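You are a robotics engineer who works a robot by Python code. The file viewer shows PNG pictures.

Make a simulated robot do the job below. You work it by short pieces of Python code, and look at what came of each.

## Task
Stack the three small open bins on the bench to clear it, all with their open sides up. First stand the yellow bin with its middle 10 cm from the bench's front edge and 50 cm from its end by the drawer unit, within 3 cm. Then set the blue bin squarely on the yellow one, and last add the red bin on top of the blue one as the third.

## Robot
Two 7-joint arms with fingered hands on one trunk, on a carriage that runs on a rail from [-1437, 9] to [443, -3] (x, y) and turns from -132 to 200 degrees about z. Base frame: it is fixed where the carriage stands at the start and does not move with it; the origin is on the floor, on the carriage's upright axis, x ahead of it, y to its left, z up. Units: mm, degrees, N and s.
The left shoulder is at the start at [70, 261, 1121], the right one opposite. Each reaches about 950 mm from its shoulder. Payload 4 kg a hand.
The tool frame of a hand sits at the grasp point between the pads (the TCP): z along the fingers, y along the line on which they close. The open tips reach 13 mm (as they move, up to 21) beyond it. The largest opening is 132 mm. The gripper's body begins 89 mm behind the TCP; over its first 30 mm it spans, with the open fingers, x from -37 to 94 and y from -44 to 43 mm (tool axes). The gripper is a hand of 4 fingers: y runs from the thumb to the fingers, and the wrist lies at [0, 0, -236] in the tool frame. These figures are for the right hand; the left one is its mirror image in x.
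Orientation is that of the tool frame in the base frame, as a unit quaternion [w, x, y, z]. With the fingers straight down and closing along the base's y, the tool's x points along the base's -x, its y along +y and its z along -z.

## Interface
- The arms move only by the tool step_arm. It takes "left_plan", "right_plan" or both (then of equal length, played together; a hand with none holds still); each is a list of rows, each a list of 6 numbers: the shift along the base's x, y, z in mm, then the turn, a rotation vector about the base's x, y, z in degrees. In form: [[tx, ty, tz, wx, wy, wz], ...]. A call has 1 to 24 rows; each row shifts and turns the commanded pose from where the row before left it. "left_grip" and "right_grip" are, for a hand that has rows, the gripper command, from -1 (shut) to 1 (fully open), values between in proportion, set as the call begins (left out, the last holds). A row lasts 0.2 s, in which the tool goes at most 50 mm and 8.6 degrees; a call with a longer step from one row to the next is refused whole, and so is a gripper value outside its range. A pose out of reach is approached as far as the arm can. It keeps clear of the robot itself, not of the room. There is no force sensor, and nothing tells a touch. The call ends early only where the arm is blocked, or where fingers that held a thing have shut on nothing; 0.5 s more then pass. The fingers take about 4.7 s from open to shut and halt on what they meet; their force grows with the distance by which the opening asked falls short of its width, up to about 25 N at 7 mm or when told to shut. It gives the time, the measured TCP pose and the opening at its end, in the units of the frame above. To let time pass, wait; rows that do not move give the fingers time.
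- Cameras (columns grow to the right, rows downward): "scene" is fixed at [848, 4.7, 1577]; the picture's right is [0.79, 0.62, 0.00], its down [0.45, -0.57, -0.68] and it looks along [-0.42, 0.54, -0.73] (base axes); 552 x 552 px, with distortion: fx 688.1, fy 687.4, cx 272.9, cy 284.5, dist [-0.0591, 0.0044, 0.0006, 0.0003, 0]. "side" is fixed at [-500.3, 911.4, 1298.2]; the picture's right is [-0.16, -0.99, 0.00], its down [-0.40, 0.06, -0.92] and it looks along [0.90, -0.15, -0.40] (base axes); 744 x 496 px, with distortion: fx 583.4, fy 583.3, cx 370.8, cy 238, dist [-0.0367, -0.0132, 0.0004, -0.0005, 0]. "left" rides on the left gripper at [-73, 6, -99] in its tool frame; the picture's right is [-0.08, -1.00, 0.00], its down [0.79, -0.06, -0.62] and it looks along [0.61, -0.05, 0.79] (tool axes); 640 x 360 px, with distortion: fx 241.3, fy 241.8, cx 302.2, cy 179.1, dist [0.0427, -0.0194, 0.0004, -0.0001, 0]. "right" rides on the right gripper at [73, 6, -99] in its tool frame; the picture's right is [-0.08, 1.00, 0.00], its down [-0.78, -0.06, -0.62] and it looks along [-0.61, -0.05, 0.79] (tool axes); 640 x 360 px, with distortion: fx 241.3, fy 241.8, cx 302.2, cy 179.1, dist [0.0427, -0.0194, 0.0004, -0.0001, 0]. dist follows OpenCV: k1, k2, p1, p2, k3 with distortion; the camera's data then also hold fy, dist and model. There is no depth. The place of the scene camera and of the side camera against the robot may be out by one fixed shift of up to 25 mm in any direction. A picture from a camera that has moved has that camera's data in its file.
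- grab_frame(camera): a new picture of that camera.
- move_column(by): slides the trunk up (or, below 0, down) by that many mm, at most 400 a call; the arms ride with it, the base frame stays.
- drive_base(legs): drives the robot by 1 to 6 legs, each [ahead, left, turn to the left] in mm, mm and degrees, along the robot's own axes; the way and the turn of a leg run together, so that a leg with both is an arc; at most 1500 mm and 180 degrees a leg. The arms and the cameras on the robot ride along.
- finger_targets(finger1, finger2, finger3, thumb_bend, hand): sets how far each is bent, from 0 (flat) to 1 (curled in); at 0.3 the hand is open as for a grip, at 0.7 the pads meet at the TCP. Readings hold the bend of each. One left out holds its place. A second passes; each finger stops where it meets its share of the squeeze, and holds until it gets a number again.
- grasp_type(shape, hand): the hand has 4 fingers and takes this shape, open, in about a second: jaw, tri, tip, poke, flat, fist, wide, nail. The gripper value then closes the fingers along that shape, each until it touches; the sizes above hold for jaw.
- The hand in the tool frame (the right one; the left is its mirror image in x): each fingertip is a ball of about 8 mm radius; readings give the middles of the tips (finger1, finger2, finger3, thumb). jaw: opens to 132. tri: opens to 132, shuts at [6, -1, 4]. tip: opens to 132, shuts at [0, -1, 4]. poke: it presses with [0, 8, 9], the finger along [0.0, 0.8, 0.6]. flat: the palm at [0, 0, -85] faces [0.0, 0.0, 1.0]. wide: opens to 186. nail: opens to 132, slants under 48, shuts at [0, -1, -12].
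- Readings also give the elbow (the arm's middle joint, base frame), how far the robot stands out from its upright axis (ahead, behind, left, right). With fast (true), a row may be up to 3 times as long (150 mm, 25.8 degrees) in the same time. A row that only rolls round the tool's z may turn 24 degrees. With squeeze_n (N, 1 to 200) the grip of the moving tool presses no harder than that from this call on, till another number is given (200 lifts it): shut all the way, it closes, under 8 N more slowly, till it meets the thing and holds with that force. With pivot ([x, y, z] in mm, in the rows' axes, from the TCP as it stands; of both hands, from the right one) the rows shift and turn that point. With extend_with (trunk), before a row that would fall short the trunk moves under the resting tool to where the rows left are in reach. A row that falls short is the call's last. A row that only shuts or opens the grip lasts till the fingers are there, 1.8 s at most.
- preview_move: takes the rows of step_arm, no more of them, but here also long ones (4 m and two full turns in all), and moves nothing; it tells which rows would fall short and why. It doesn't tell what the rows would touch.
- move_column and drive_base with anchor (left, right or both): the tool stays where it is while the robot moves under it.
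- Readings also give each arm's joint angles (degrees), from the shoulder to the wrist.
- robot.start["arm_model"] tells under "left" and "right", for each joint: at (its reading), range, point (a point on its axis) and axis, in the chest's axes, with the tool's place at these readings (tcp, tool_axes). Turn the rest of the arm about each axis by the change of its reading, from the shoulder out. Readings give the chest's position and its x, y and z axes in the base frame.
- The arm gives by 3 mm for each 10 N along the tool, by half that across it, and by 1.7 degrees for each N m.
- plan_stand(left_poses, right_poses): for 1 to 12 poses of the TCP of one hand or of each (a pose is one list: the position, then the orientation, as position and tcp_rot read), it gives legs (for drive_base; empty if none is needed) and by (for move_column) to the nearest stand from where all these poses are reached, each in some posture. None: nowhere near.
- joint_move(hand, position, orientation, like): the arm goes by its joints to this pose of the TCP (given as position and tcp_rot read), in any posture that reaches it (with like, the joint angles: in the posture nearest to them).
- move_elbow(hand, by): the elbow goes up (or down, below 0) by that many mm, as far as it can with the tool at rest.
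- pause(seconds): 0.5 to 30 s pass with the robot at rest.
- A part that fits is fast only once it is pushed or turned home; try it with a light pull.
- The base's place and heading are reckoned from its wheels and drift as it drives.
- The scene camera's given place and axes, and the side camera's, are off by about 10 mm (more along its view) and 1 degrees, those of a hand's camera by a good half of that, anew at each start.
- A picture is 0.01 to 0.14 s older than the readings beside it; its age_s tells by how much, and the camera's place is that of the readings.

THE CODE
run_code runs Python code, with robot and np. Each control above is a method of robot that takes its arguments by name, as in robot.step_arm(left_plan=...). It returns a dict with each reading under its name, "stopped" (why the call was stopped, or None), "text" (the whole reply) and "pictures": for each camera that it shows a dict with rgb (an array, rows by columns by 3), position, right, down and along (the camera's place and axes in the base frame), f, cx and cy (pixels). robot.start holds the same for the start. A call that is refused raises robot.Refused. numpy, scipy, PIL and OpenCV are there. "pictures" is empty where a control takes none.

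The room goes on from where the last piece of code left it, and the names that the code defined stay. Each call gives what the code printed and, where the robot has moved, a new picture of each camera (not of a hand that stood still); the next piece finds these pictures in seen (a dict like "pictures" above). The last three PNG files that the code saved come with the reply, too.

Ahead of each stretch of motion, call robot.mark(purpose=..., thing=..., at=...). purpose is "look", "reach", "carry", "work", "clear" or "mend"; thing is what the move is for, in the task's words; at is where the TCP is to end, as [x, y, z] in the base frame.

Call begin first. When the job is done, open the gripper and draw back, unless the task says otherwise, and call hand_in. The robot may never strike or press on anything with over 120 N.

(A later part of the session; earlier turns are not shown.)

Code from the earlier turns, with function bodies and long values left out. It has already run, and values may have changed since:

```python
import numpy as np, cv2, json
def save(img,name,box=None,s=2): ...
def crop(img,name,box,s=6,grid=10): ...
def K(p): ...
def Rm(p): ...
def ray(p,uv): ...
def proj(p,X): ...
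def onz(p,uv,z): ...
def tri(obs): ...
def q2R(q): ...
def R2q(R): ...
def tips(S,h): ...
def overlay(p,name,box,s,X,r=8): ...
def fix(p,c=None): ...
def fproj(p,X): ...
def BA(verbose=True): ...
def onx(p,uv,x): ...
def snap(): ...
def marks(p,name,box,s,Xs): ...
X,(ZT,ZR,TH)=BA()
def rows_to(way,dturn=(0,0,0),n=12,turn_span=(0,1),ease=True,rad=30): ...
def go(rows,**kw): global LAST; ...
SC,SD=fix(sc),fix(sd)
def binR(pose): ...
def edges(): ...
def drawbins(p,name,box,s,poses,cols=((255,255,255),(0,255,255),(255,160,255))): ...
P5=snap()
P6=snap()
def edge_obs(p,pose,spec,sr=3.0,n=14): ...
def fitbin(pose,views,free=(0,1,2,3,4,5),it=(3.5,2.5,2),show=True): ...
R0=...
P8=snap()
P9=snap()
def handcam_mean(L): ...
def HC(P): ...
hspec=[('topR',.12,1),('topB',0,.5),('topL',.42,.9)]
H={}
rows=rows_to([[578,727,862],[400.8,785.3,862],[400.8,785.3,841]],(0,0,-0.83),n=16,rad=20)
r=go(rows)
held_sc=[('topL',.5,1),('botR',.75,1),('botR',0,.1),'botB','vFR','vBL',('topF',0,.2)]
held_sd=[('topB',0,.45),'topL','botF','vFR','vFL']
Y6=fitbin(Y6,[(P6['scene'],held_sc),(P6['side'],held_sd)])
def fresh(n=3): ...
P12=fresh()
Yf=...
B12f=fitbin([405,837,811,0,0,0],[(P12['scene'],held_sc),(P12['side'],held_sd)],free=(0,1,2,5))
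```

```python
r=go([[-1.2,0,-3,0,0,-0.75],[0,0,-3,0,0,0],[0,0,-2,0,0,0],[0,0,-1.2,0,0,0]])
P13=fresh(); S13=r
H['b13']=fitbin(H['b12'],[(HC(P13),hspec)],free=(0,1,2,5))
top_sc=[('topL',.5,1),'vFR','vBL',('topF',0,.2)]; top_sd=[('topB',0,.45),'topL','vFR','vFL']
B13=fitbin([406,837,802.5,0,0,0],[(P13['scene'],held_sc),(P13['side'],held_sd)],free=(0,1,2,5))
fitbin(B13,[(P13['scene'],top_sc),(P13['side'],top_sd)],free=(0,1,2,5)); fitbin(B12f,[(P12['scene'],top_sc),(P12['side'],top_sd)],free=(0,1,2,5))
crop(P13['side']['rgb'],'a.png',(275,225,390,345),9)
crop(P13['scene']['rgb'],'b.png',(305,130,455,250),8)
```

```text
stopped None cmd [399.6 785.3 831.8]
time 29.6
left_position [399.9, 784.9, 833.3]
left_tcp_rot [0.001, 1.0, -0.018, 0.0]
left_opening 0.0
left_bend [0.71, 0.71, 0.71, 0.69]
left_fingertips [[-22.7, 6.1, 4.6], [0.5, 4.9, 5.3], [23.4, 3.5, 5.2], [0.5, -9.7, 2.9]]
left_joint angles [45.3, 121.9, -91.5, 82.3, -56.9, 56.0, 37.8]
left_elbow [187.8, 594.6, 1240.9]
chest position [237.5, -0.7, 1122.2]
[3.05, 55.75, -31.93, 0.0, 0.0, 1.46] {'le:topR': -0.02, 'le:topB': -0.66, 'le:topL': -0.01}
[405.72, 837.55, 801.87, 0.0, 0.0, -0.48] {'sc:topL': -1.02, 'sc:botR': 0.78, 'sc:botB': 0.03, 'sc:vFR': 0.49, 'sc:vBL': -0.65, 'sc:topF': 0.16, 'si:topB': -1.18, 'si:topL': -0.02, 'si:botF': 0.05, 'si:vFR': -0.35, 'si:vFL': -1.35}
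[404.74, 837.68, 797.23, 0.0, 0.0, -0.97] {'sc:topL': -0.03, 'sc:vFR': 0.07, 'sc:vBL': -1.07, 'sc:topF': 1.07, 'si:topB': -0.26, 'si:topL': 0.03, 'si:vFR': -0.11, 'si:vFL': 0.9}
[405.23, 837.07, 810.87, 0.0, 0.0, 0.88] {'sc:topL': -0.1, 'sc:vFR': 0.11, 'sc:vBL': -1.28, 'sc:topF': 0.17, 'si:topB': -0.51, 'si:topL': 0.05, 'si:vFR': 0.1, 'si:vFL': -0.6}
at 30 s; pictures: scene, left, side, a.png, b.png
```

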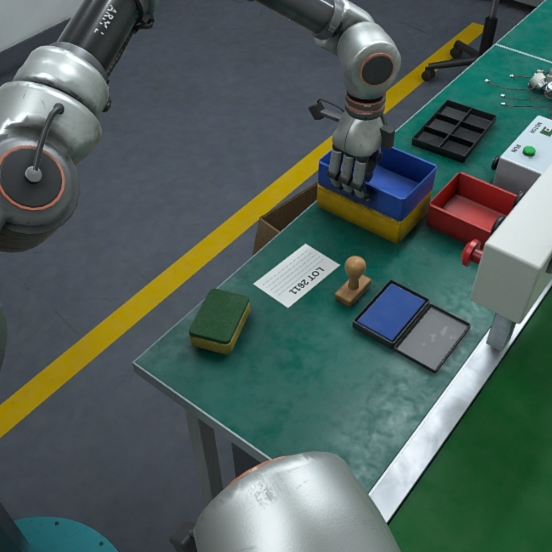

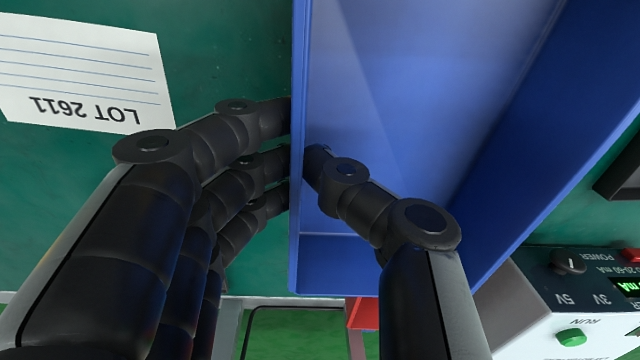

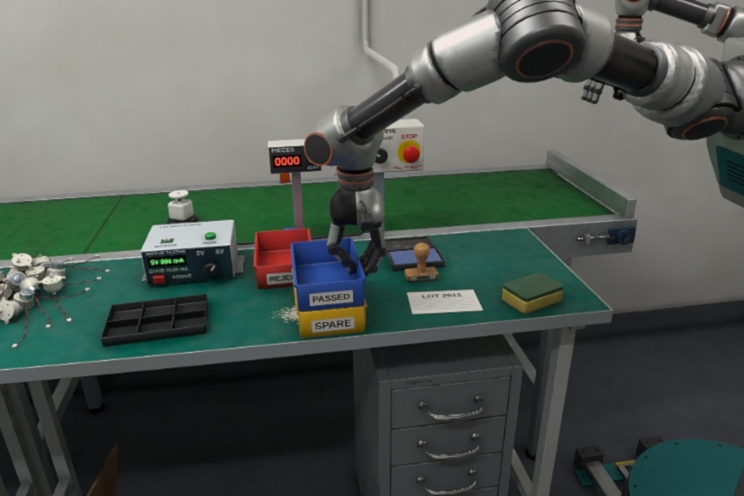

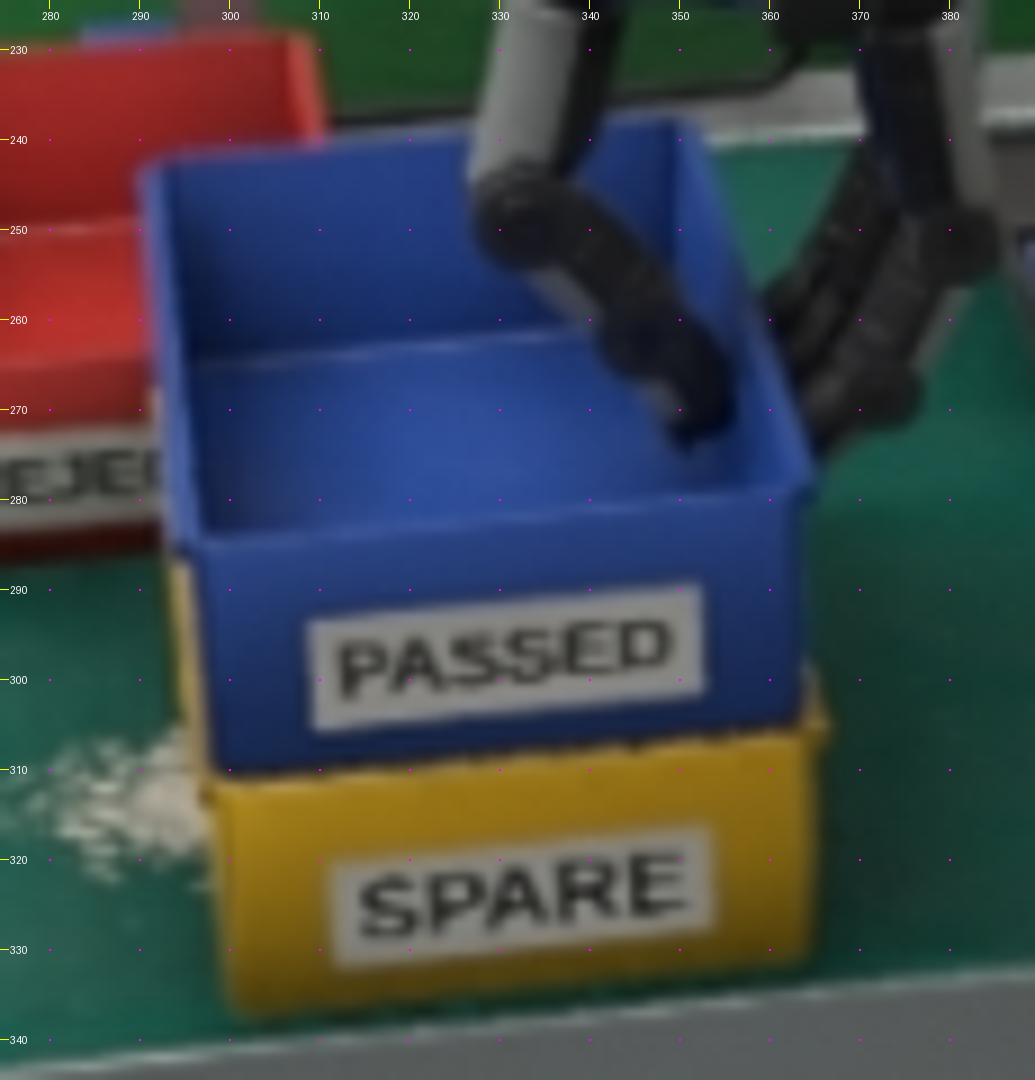

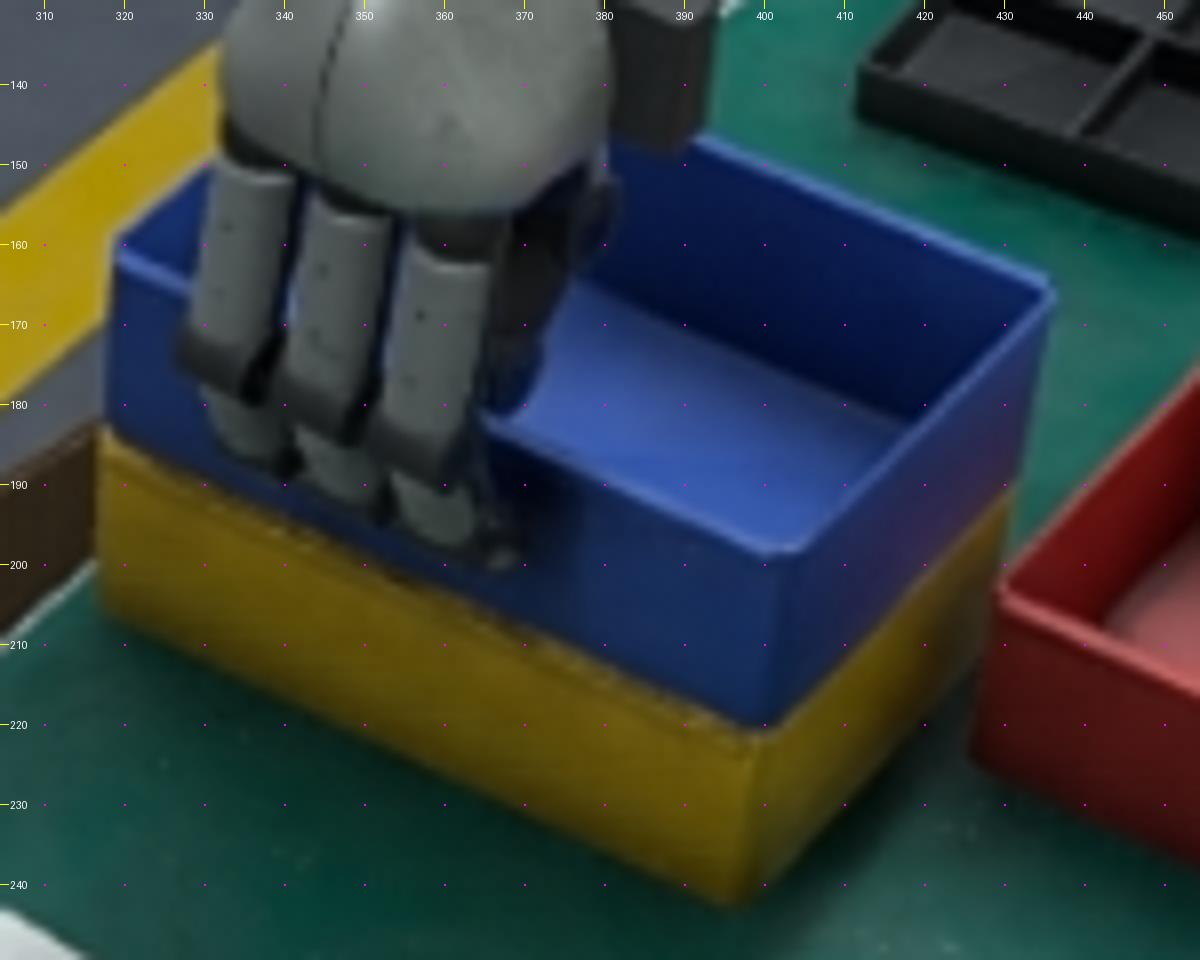

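```python
robot.mark(purpose='clear',thing='blue bin',at=[400,785,890])
r=go([[0,0,0,0,0,0]],left_grip=-0.62)
P14=fresh(); S14=r
H['b14']=fitbin(H['b13'],[(HC(P14),hspec)],free=(0,1,2,5))
crop(P14['side']['rgb'],'a.png',(275,225,390,345),9)
crop(P14['scene']['rgb'],'b.png',(305,130,455,250),8)
R1=fitbin(R0,[(P14['scene'],['topF',('topL',0,.6),('botR',0,.6),'vFR']),(P14['side'],[('topB',.5,1),'topL',('botF',.5,1),'vFL'])],free=(0,1,2,5))
```

```text
stopped None cmd [399.6 785.3 831.8]
time 31.0
left_position [399.7, 784.9, 833.7]
left_tcp_rot [0.001, 1.0, -0.017, 0.0]
left_opening 26.0
left_bend [0.63, 0.62, 0.63, 0.62]
left_fingertips [[-22.5, 20.3, 4.7], [0.6, 20.0, 4.9], [22.7, 20.7, 4.7], [-0.5, -22.4, 2.8]]
left_joint angles [45.3, 122.0, -91.5, 82.4, -57.0, 56.0, 37.9]
left_elbow [190.1, 590.9, 1241.1]
chest position [237.5, -0.8, 1122.2]
[2.46, 55.79, -32.72, 0.0, 0.0, 1.53] {'le:topR': 0.03, 'le:topB': -0.02, 'le:topL': -0.01}
[587.4, 907.17, 752.41, 0.0, 0.0, -0.56] {'sc:topF': -0.23, 'sc:topL': -0.18, 'sc:botR': 0.42, 'sc:vFR': 0.94, 'si:topB': -0.28, 'si:topL': 0.11, 'si:botF': 0.24, 'si:vFL': -0.29}
at 31 s; pictures: scene, left, side, a.png, b.png
```

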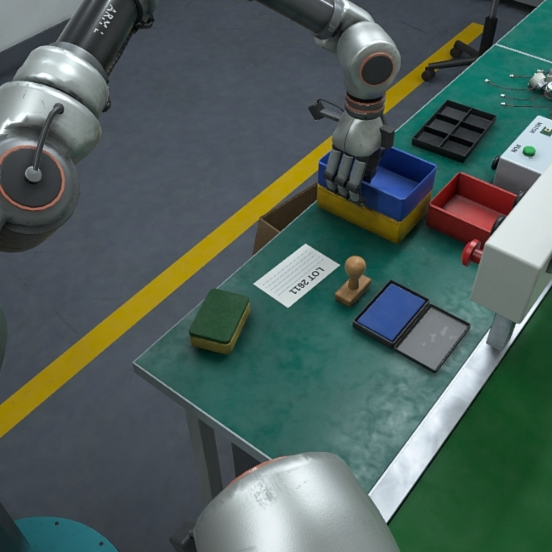

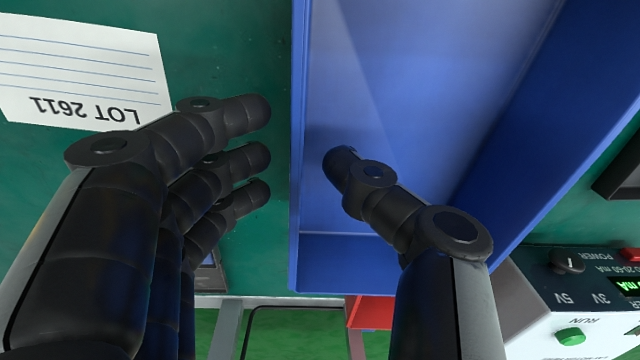

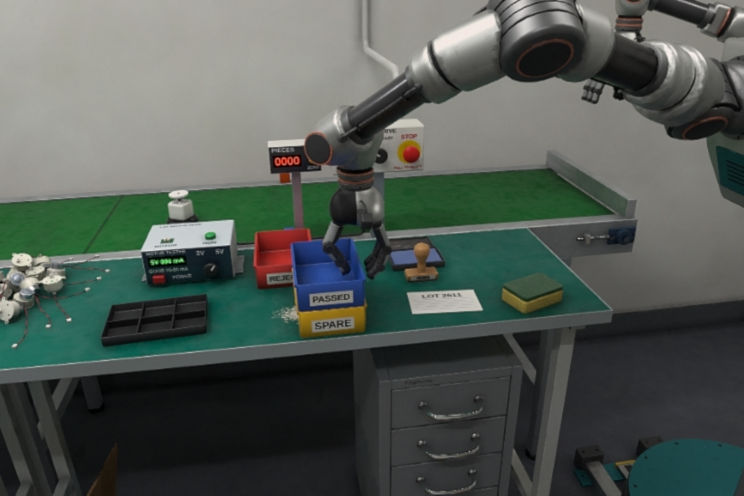

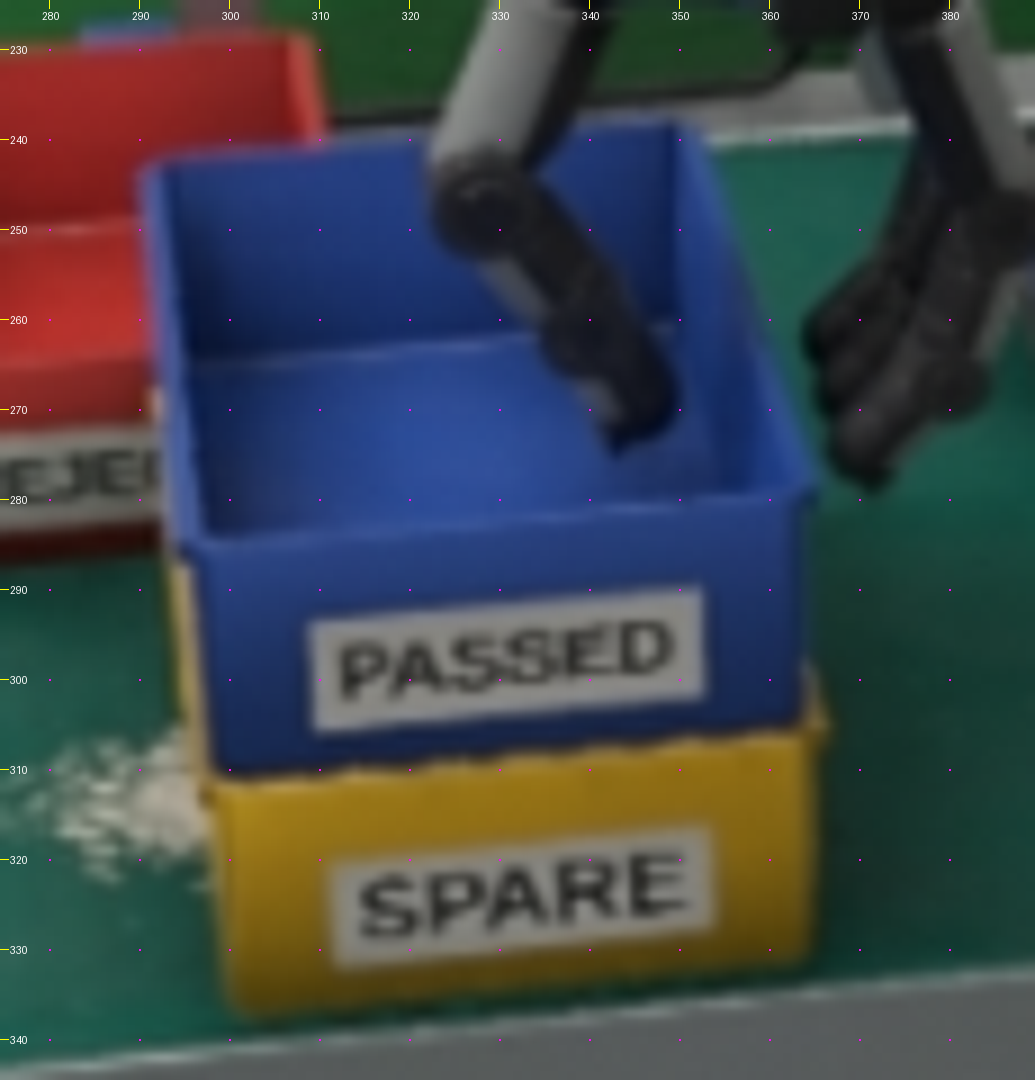

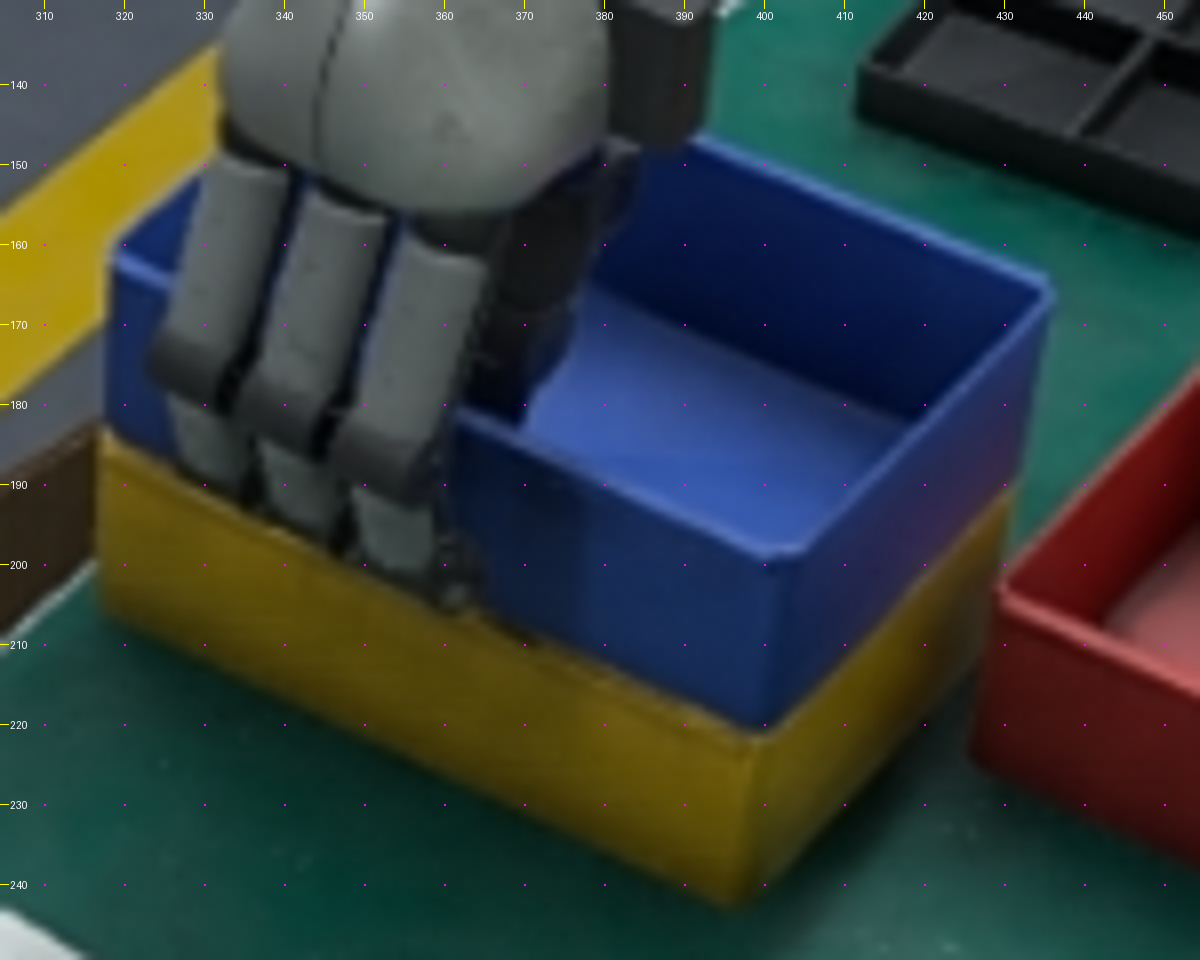

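```python
cs=[onx(SD,(321,170),x) for x in (640,660,683,700)]+[onx(SD,(270,173),x) for x in (640,660,683,700)]
print(cs)
marks(P5['left'],'a.png',(460,220,640,360),7,cs+[X['box_bot_fr'],onx(SD,(333,174),684)])
print(fproj(fix(P5['left']),np.array(cs)))
rows=rows_to([[399.6,785.3,892],[581.5,854,892],[581.5,854,826]],(0,0,1.2),n=13,rad=28)
print(robot.preview_move(left_plan=rows+[[0,0,-44,0,0,0]])['text'])
```

```text
[array([640. , 818.2, 938.3]), array([660. , 816.7, 932.1]), array([683. , 814.9, 925. ]), array([700. , 813.6, 919.8]), array([640. , 920.6, 938.8]), array([660. , 920.8, 932.6]), array([683. , 921.1, 925.5]), array([700. , 921.3, 920.2])]
[[651.4 300.2]
 [684.9 325.6]
 [683.4 341.2]
 [671.1 347.7]
 [274.6 172.4]
 [512.6 243.4]
 [632.7 289.7]
 [670.2 310.6]]
every row is in reach
left fingertips at the last pose, as now bent (base frame): [[557.0, 834.0, 778.0], [580.0, 834.0, 778.0], [603.0, 832.0, 778.0], [581.0, 876.0, 780.0]]
at 31 s; pictures: scene, side, a.png
```

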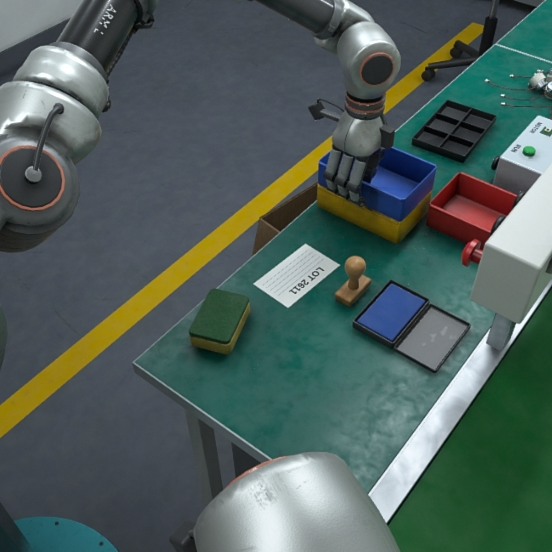

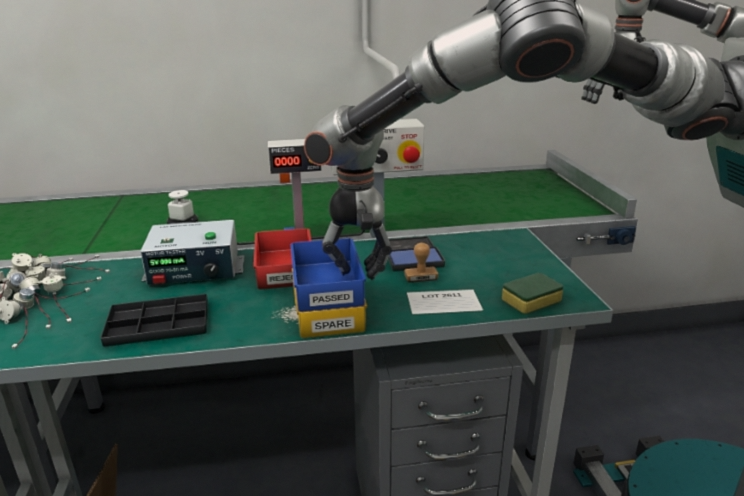

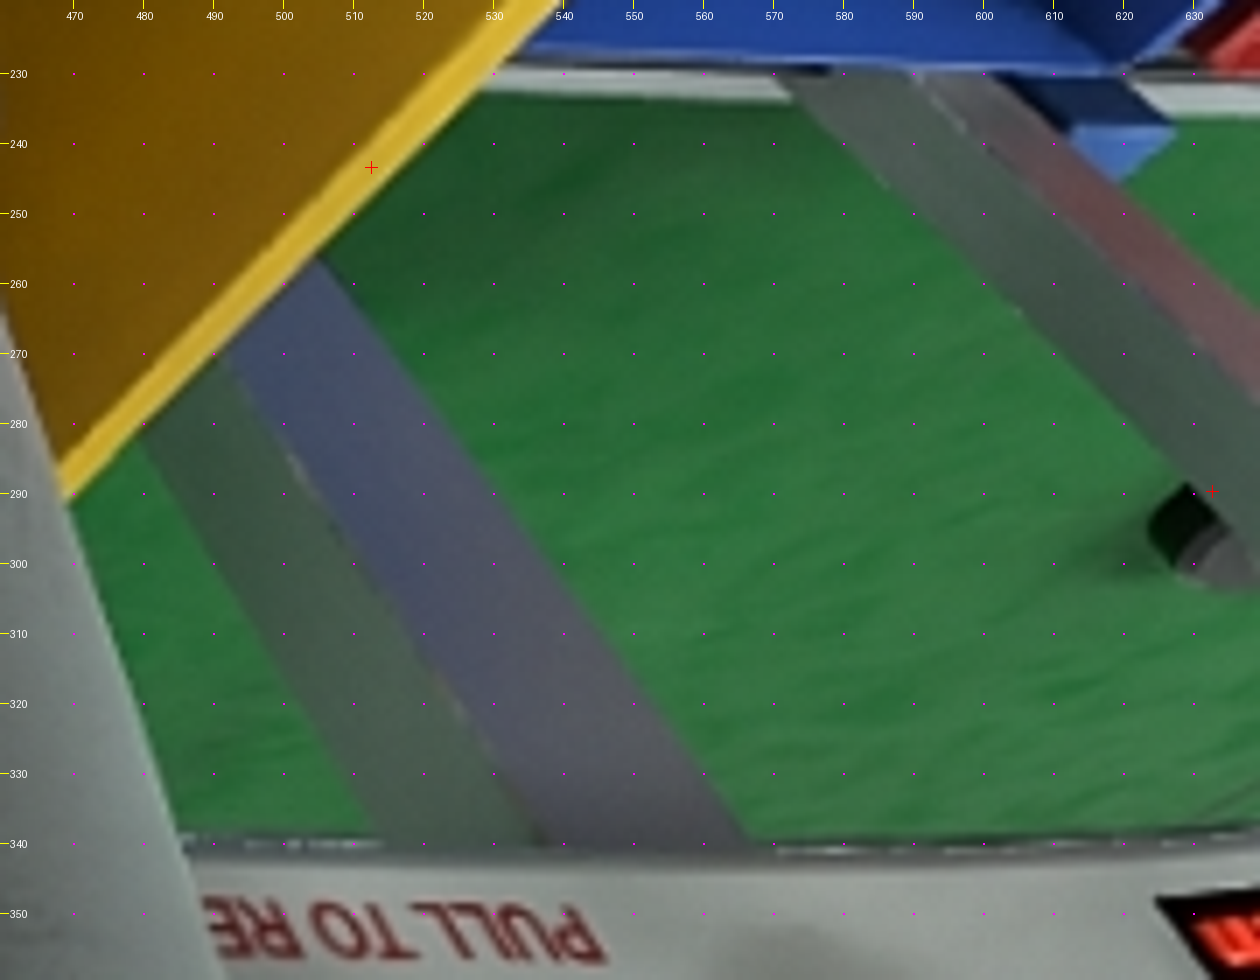

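```python
robot.mark(purpose='reach',thing='red bin',at=[581.5,854,782])
r=go(rows)
P15=fresh(); S15=r
H['b9']=fitbin([3,55,-76,0,0,0],[(HC(P9),[('topR',.12,1),('topB',0,.5),('topL',.15,.7)])],free=(0,1,2,5),it=(6,4,2.5,2))
H['r15']=fitbin([3,55,-76,0,0,0],[(HC(P15),[('topR',.12,1),('topB',0,.5),('topL',.15,.7)])],free=(0,1,2,5),it=(6,4,2.5,2))
```

```text
stopped None cmd [581.5 854.  826. ]
time 34.1
left_position [582.1, 855.8, 826.2]
left_tcp_rot [0.001, 1.0, -0.008, 0.0]
left_opening 26.0
left_bend [0.63, 0.62, 0.62, 0.62]
left_fingertips [[-22.5, 20.3, 4.7], [0.2, 20.8, 5.0], [22.7, 20.7, 4.7], [-0.5, -22.4, 2.8]]
left_joint angles [20.5, 89.7, -34.6, 41.7, -79.4, 80.5, 40.2]
left_elbow [343.6, 632.1, 1110.5]
chest position [237.3, -1.0, 1122.6]
[5.96, 56.37, -76.41, 0.0, 0.0, -0.14] {'le:topR': -0.01, 'le:topB': -0.02, 'le:topL': 0.0}
[2.7, 56.56, -75.53, 0.0, 0.0, 0.21] {'le:topR': -0.01, 'le:topB': 0.01, 'le:topL': 0.01}
at 34 s; pictures: scene, left, side
```

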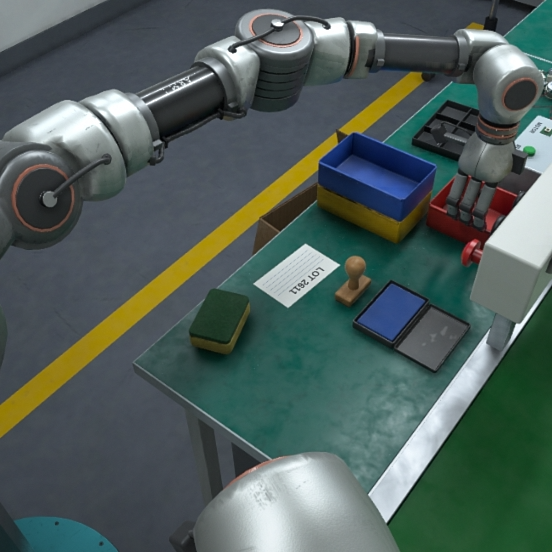

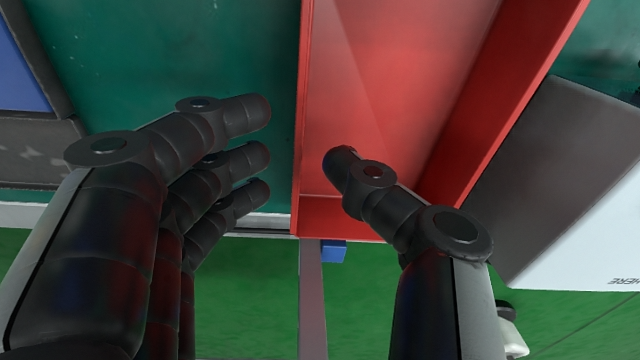

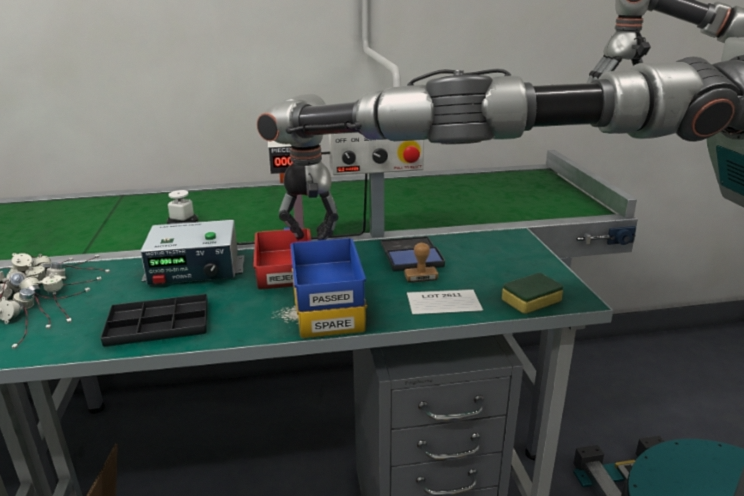

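```python
Bf=fitbin([405.7,837.3,802.4,0,0,0],[(P15['scene'],['topF','topL','botR','botB','vFR','vBL']),(P15['side'],['topB','topL','topR','botF','vFR'])],free=(0,1,2,5))
r=go([[0,0.2,z,0,0,0] for z in (-7,-13,-13,-8,-2.5)])
if r['stopped'] is None:
    r=go([[0,0,0,0,0,0]],left_grip=-1)
P16=fresh(); S16=r
H['r16']=fitbin([2,55,-32,0,0,0.3],[(HC(P16),hspec)],free=(0,1,2,5),it=(7,4,2.5,2))
```

```text
[405.82, 837.1, 802.18, 0.0, 0.0, -0.37] {'sc:topF': -0.04, 'sc:topL': -1.79, 'sc:botR': 0.41, 'sc:botB': 0.09, 'sc:vFR': 0.49, 'sc:vBL': -0.74, 'si:topB': -0.99, 'si:topL': 0.13, 'si:topR': -0.25, 'si:botF': 0.28, 'si:vFR': 0.04}
stopped None cmd [581.5 855.  782.5]
time 35.3
left_position [581.4, 855.7, 782.1]
left_tcp_rot [0.001, 1.0, -0.009, 0.0]
left_opening 26.0
left_bend [0.63, 0.62, 0.62, 0.62]
left_fingertips [[-22.5, 20.3, 4.7], [0.2, 20.8, 5.0], [22.7, 20.7, 4.7], [-0.5, -22.4, 2.8]]
left_joint angles [19.1, 86.3, -36.1, 39.5, -78.9, 76.7, 39.1]
left_elbow [345.6, 631.0, 1091.9]
chest position [237.5, -0.9, 1122.5]
stopped None cmd [581.5 855.  782.5]
time 37.2
left_position [581.5, 855.7, 782.1]
left_tcp_rot [0.001, 1.0, -0.009, 0.0]
left_opening 0.0
left_bend [0.71, 0.71, 0.71, 0.69]
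left_fingertips [[-22.6, 4.6, 5.7], [0.1, 5.7, 4.8], [22.0, 6.2, 3.6], [-0.2, -10.6, 3.5]]
left_joint angles [19.1, 86.3, -36.1, 39.5, -78.9, 76.7, 39.1]
left_elbow [345.6, 631.0, 1091.9]
chest position [237.5, -0.8, 1122.5]
[1.7, 55.19, -31.52, 0.0, 0.0, -2.2] {'le:topR': 0.01, 'le:topB': -0.05, 'le:topL': -0.02}
at 37 s; pictures: scene, left, side
```

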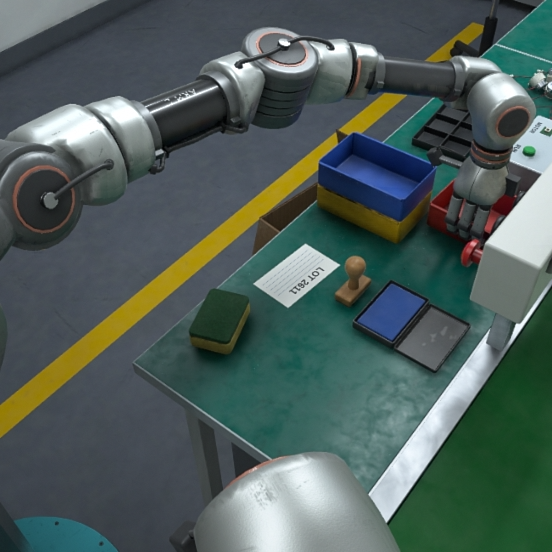

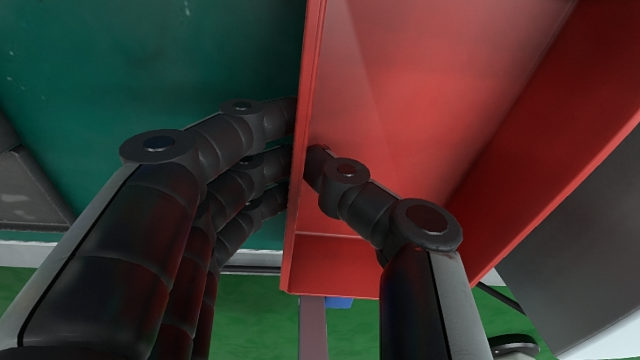

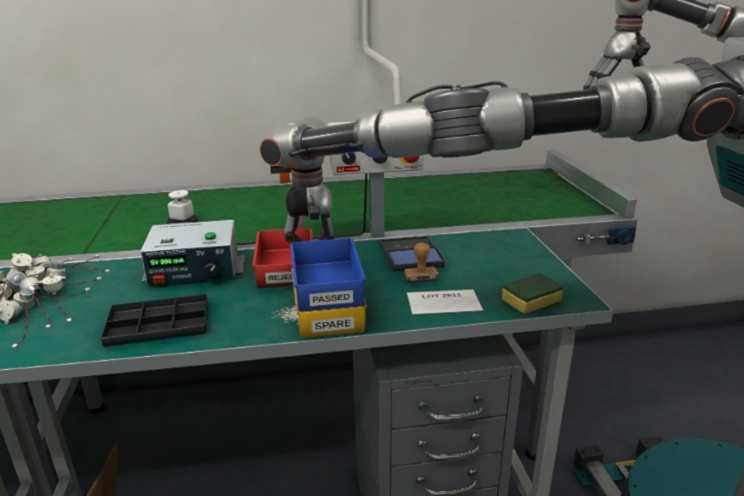

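```python
robot.mark(purpose='carry',thing='red bin',at=[404,785.7,880.5])
rows=rows_to([[581,852,908],[404.1,785.6,908],[404.1,785.6,889]],(0,0,2.6),n=20,rad=20)
r=go(rows)
P17=fresh(); S17=r
H['r17']=fitbin(H['r16'],[(HC(P17),hspec)],free=(0,1,2,5),it=(6,4,2.5,2))
R17=fitbin([405.8,837,860.5,0,0,0],[(P17['scene'],held_sc),(P17['side'],held_sd)],free=(0,1,2,5))
fitbin(R17,[(P17['scene'],held_sc),(P17['side'],held_sd)])
drawbins(P17['side'],'a.png',(275,195,390,345),7,[Bf,R17])
drawbins(P17['scene'],'b.png',(305,105,455,250),7,[Bf,R17])
crop(P17['scene']['rgb'],'c.png',(305,105,455,250),7)
```

```text
stopped None cmd [404.1 785.6 889. ]
time 41.7
left_position [403.5, 785.8, 890.1]
left_tcp_rot [0.001, 1.0, 0.015, 0.0]
left_opening 0.0
left_bend [0.71, 0.71, 0.71, 0.69]
left_fingertips [[-22.6, 4.6, 5.7], [0.1, 5.7, 4.8], [22.0, 6.2, 3.6], [-0.2, -10.6, 3.5]]
left_joint angles [44.4, 125.6, -84.5, 82.7, -57.6, 63.1, 42.3]
left_elbow [178.9, 581.2, 1260.9]
chest position [237.7, -1.4, 1122.0]
[4.71, 55.21, -31.45, 0.0, 0.0, -2.13] {'le:topR': -0.01, 'le:topB': 0.0, 'le:topL': -0.06}
[409.22, 838.18, 857.68, 0.0, 0.0, 0.09] {'sc:topL': -0.63, 'sc:botR': 0.67, 'sc:botB': -0.17, 'sc:vFR': 0.67, 'sc:vBL': -1.2, 'sc:topF': 0.05, 'si:topB': 0.1, 'si:topL': -0.03, 'si:botF': 0.16, 'si:vFR': 0.17, 'si:vFL': -0.6}
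[409.83, 837.97, 858.02, -0.12, -0.63, -0.02] {'sc:topL': -0.1, 'sc:botR': 0.31, 'sc:botB': -0.12, 'sc:vFR': 0.64, 'sc:vBL': -1.14, 'sc:topF': 0.27, 'si:topB': 0.12, 'si:topL': 0.05, 'si:botF': 0.01, 'si:vFR': 0.15, 'si:vFL': -0.74}
at 42 s; pictures: scene, left, side, a.png, b.png, c.png
```

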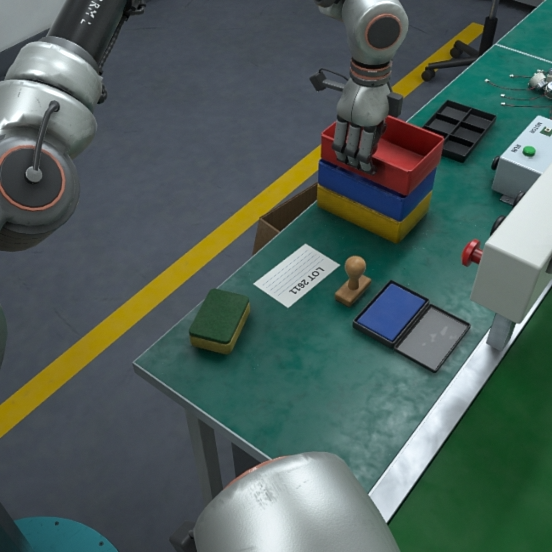

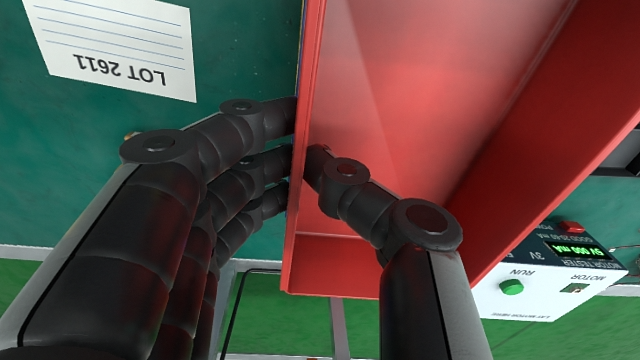

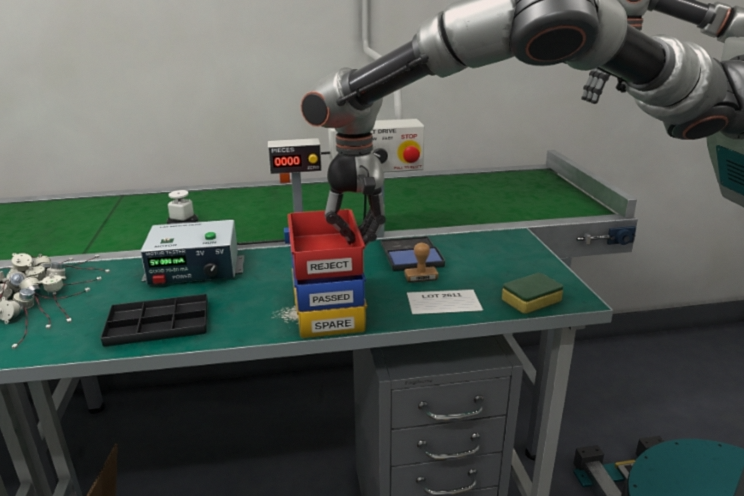

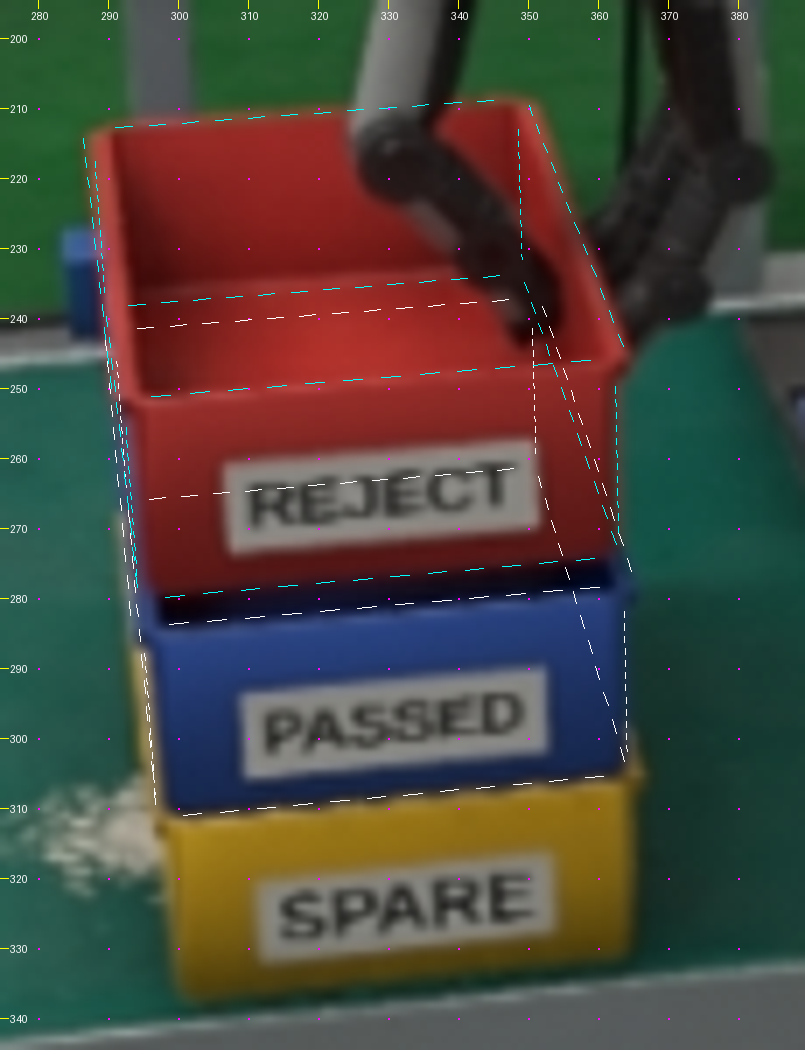

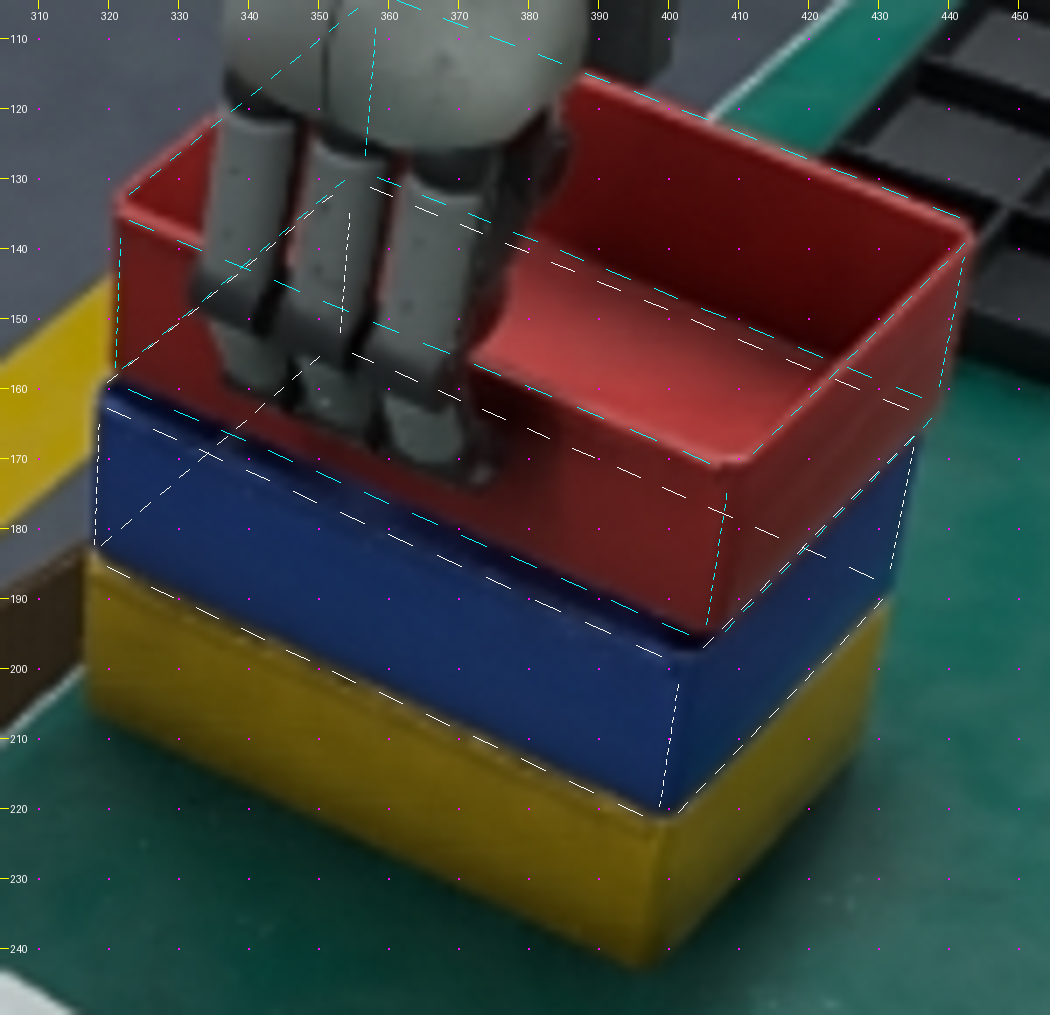

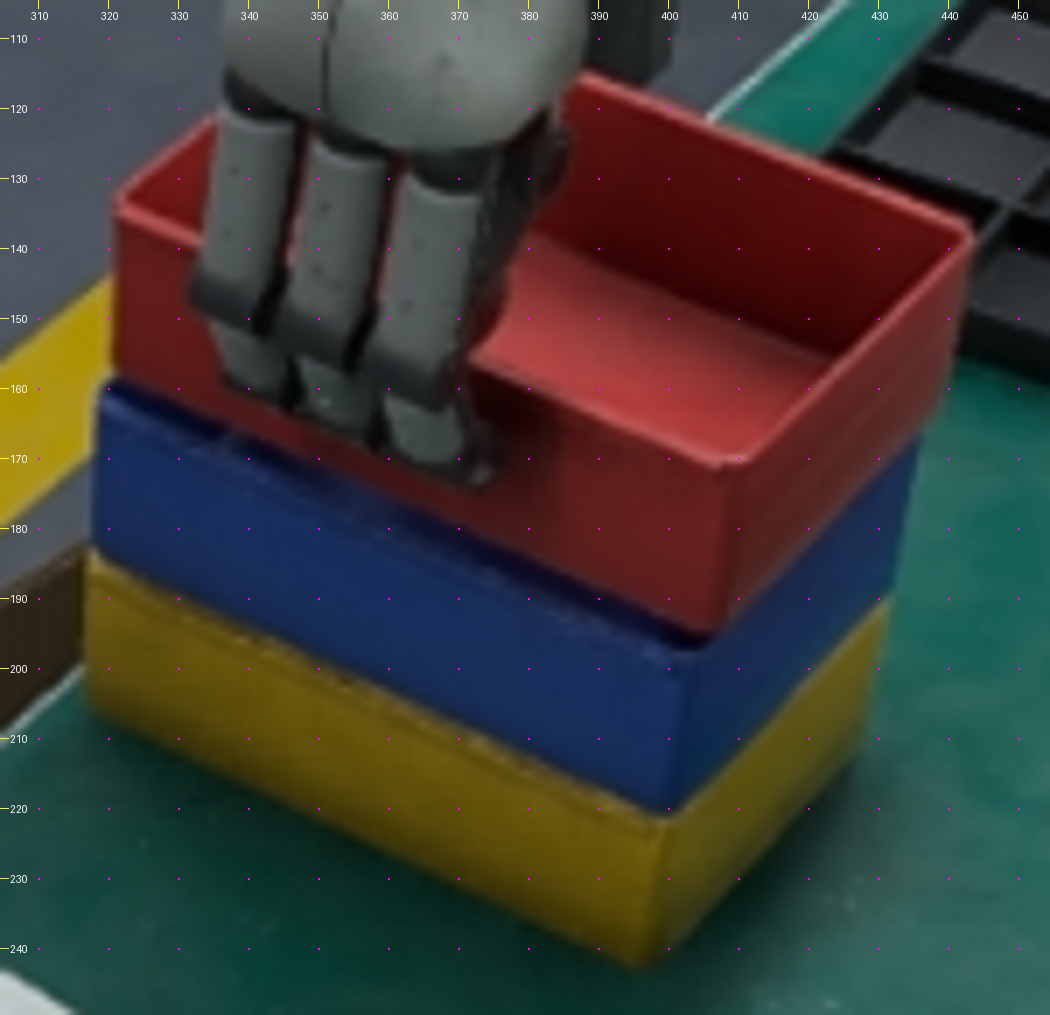

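```python
r=go([[-2.4,-0.6,-1.2,0,0,-0.1],[-1.1,-0.3,-1.6,0,0,0],[0,0,-2.2,0,0,0],[0,0,-2,0,0,0],[0,0,-1.1,0,0,0]])
P18=fresh(); S18=r
H['r18']=fitbin(H['r17'],[(HC(P18),hspec)],free=(0,1,2,5))
R18=fitbin([405.8,837,851,0,0,0],[(P18['scene'],held_sc),(P18['side'],held_sd)],free=(0,1,2,5))
crop(P18['side']['rgb'],'a.png',(275,195,390,345),7)
crop(P18['scene']['rgb'],'b.png',(305,105,455,250),7)
```

```text
stopped None cmd [400.6 784.7 880.9]
time 42.9
left_position [399.7, 785.2, 882.4]
left_tcp_rot [0.001, 1.0, 0.015, 0.0]
left_opening 0.0
left_bend [0.71, 0.71, 0.71, 0.69]
left_fingertips [[-22.6, 4.6, 5.7], [0.1, 5.7, 4.8], [22.0, 6.2, 3.6], [-0.2, -10.6, 3.5]]
left_joint angles [46.0, 125.4, -85.8, 83.0, -58.7, 62.7, 42.7]
left_elbow [176.1, 583.2, 1256.4]
chest position [237.7, -1.5, 1121.8]
[3.5, 54.98, -30.88, 0.0, 0.0, -1.93] {'le:topR': -0.0, 'le:topB': 0.09, 'le:topL': 0.05}
[406.1, 836.62, 851.31, 0.0, 0.0, -0.02] {'sc:topL': -0.82, 'sc:botR': 0.53, 'sc:botB': -0.02, 'sc:vFR': 0.73, 'sc:vBL': -1.11, 'sc:topF': 0.01, 'si:topB': 0.38, 'si:topL': 0.01, 'si:botF': 0.11, 'si:vFR': 0.09, 'si:vFL': -1.16}
at 43 s; pictures: scene, left, side, a.png, b.png
```

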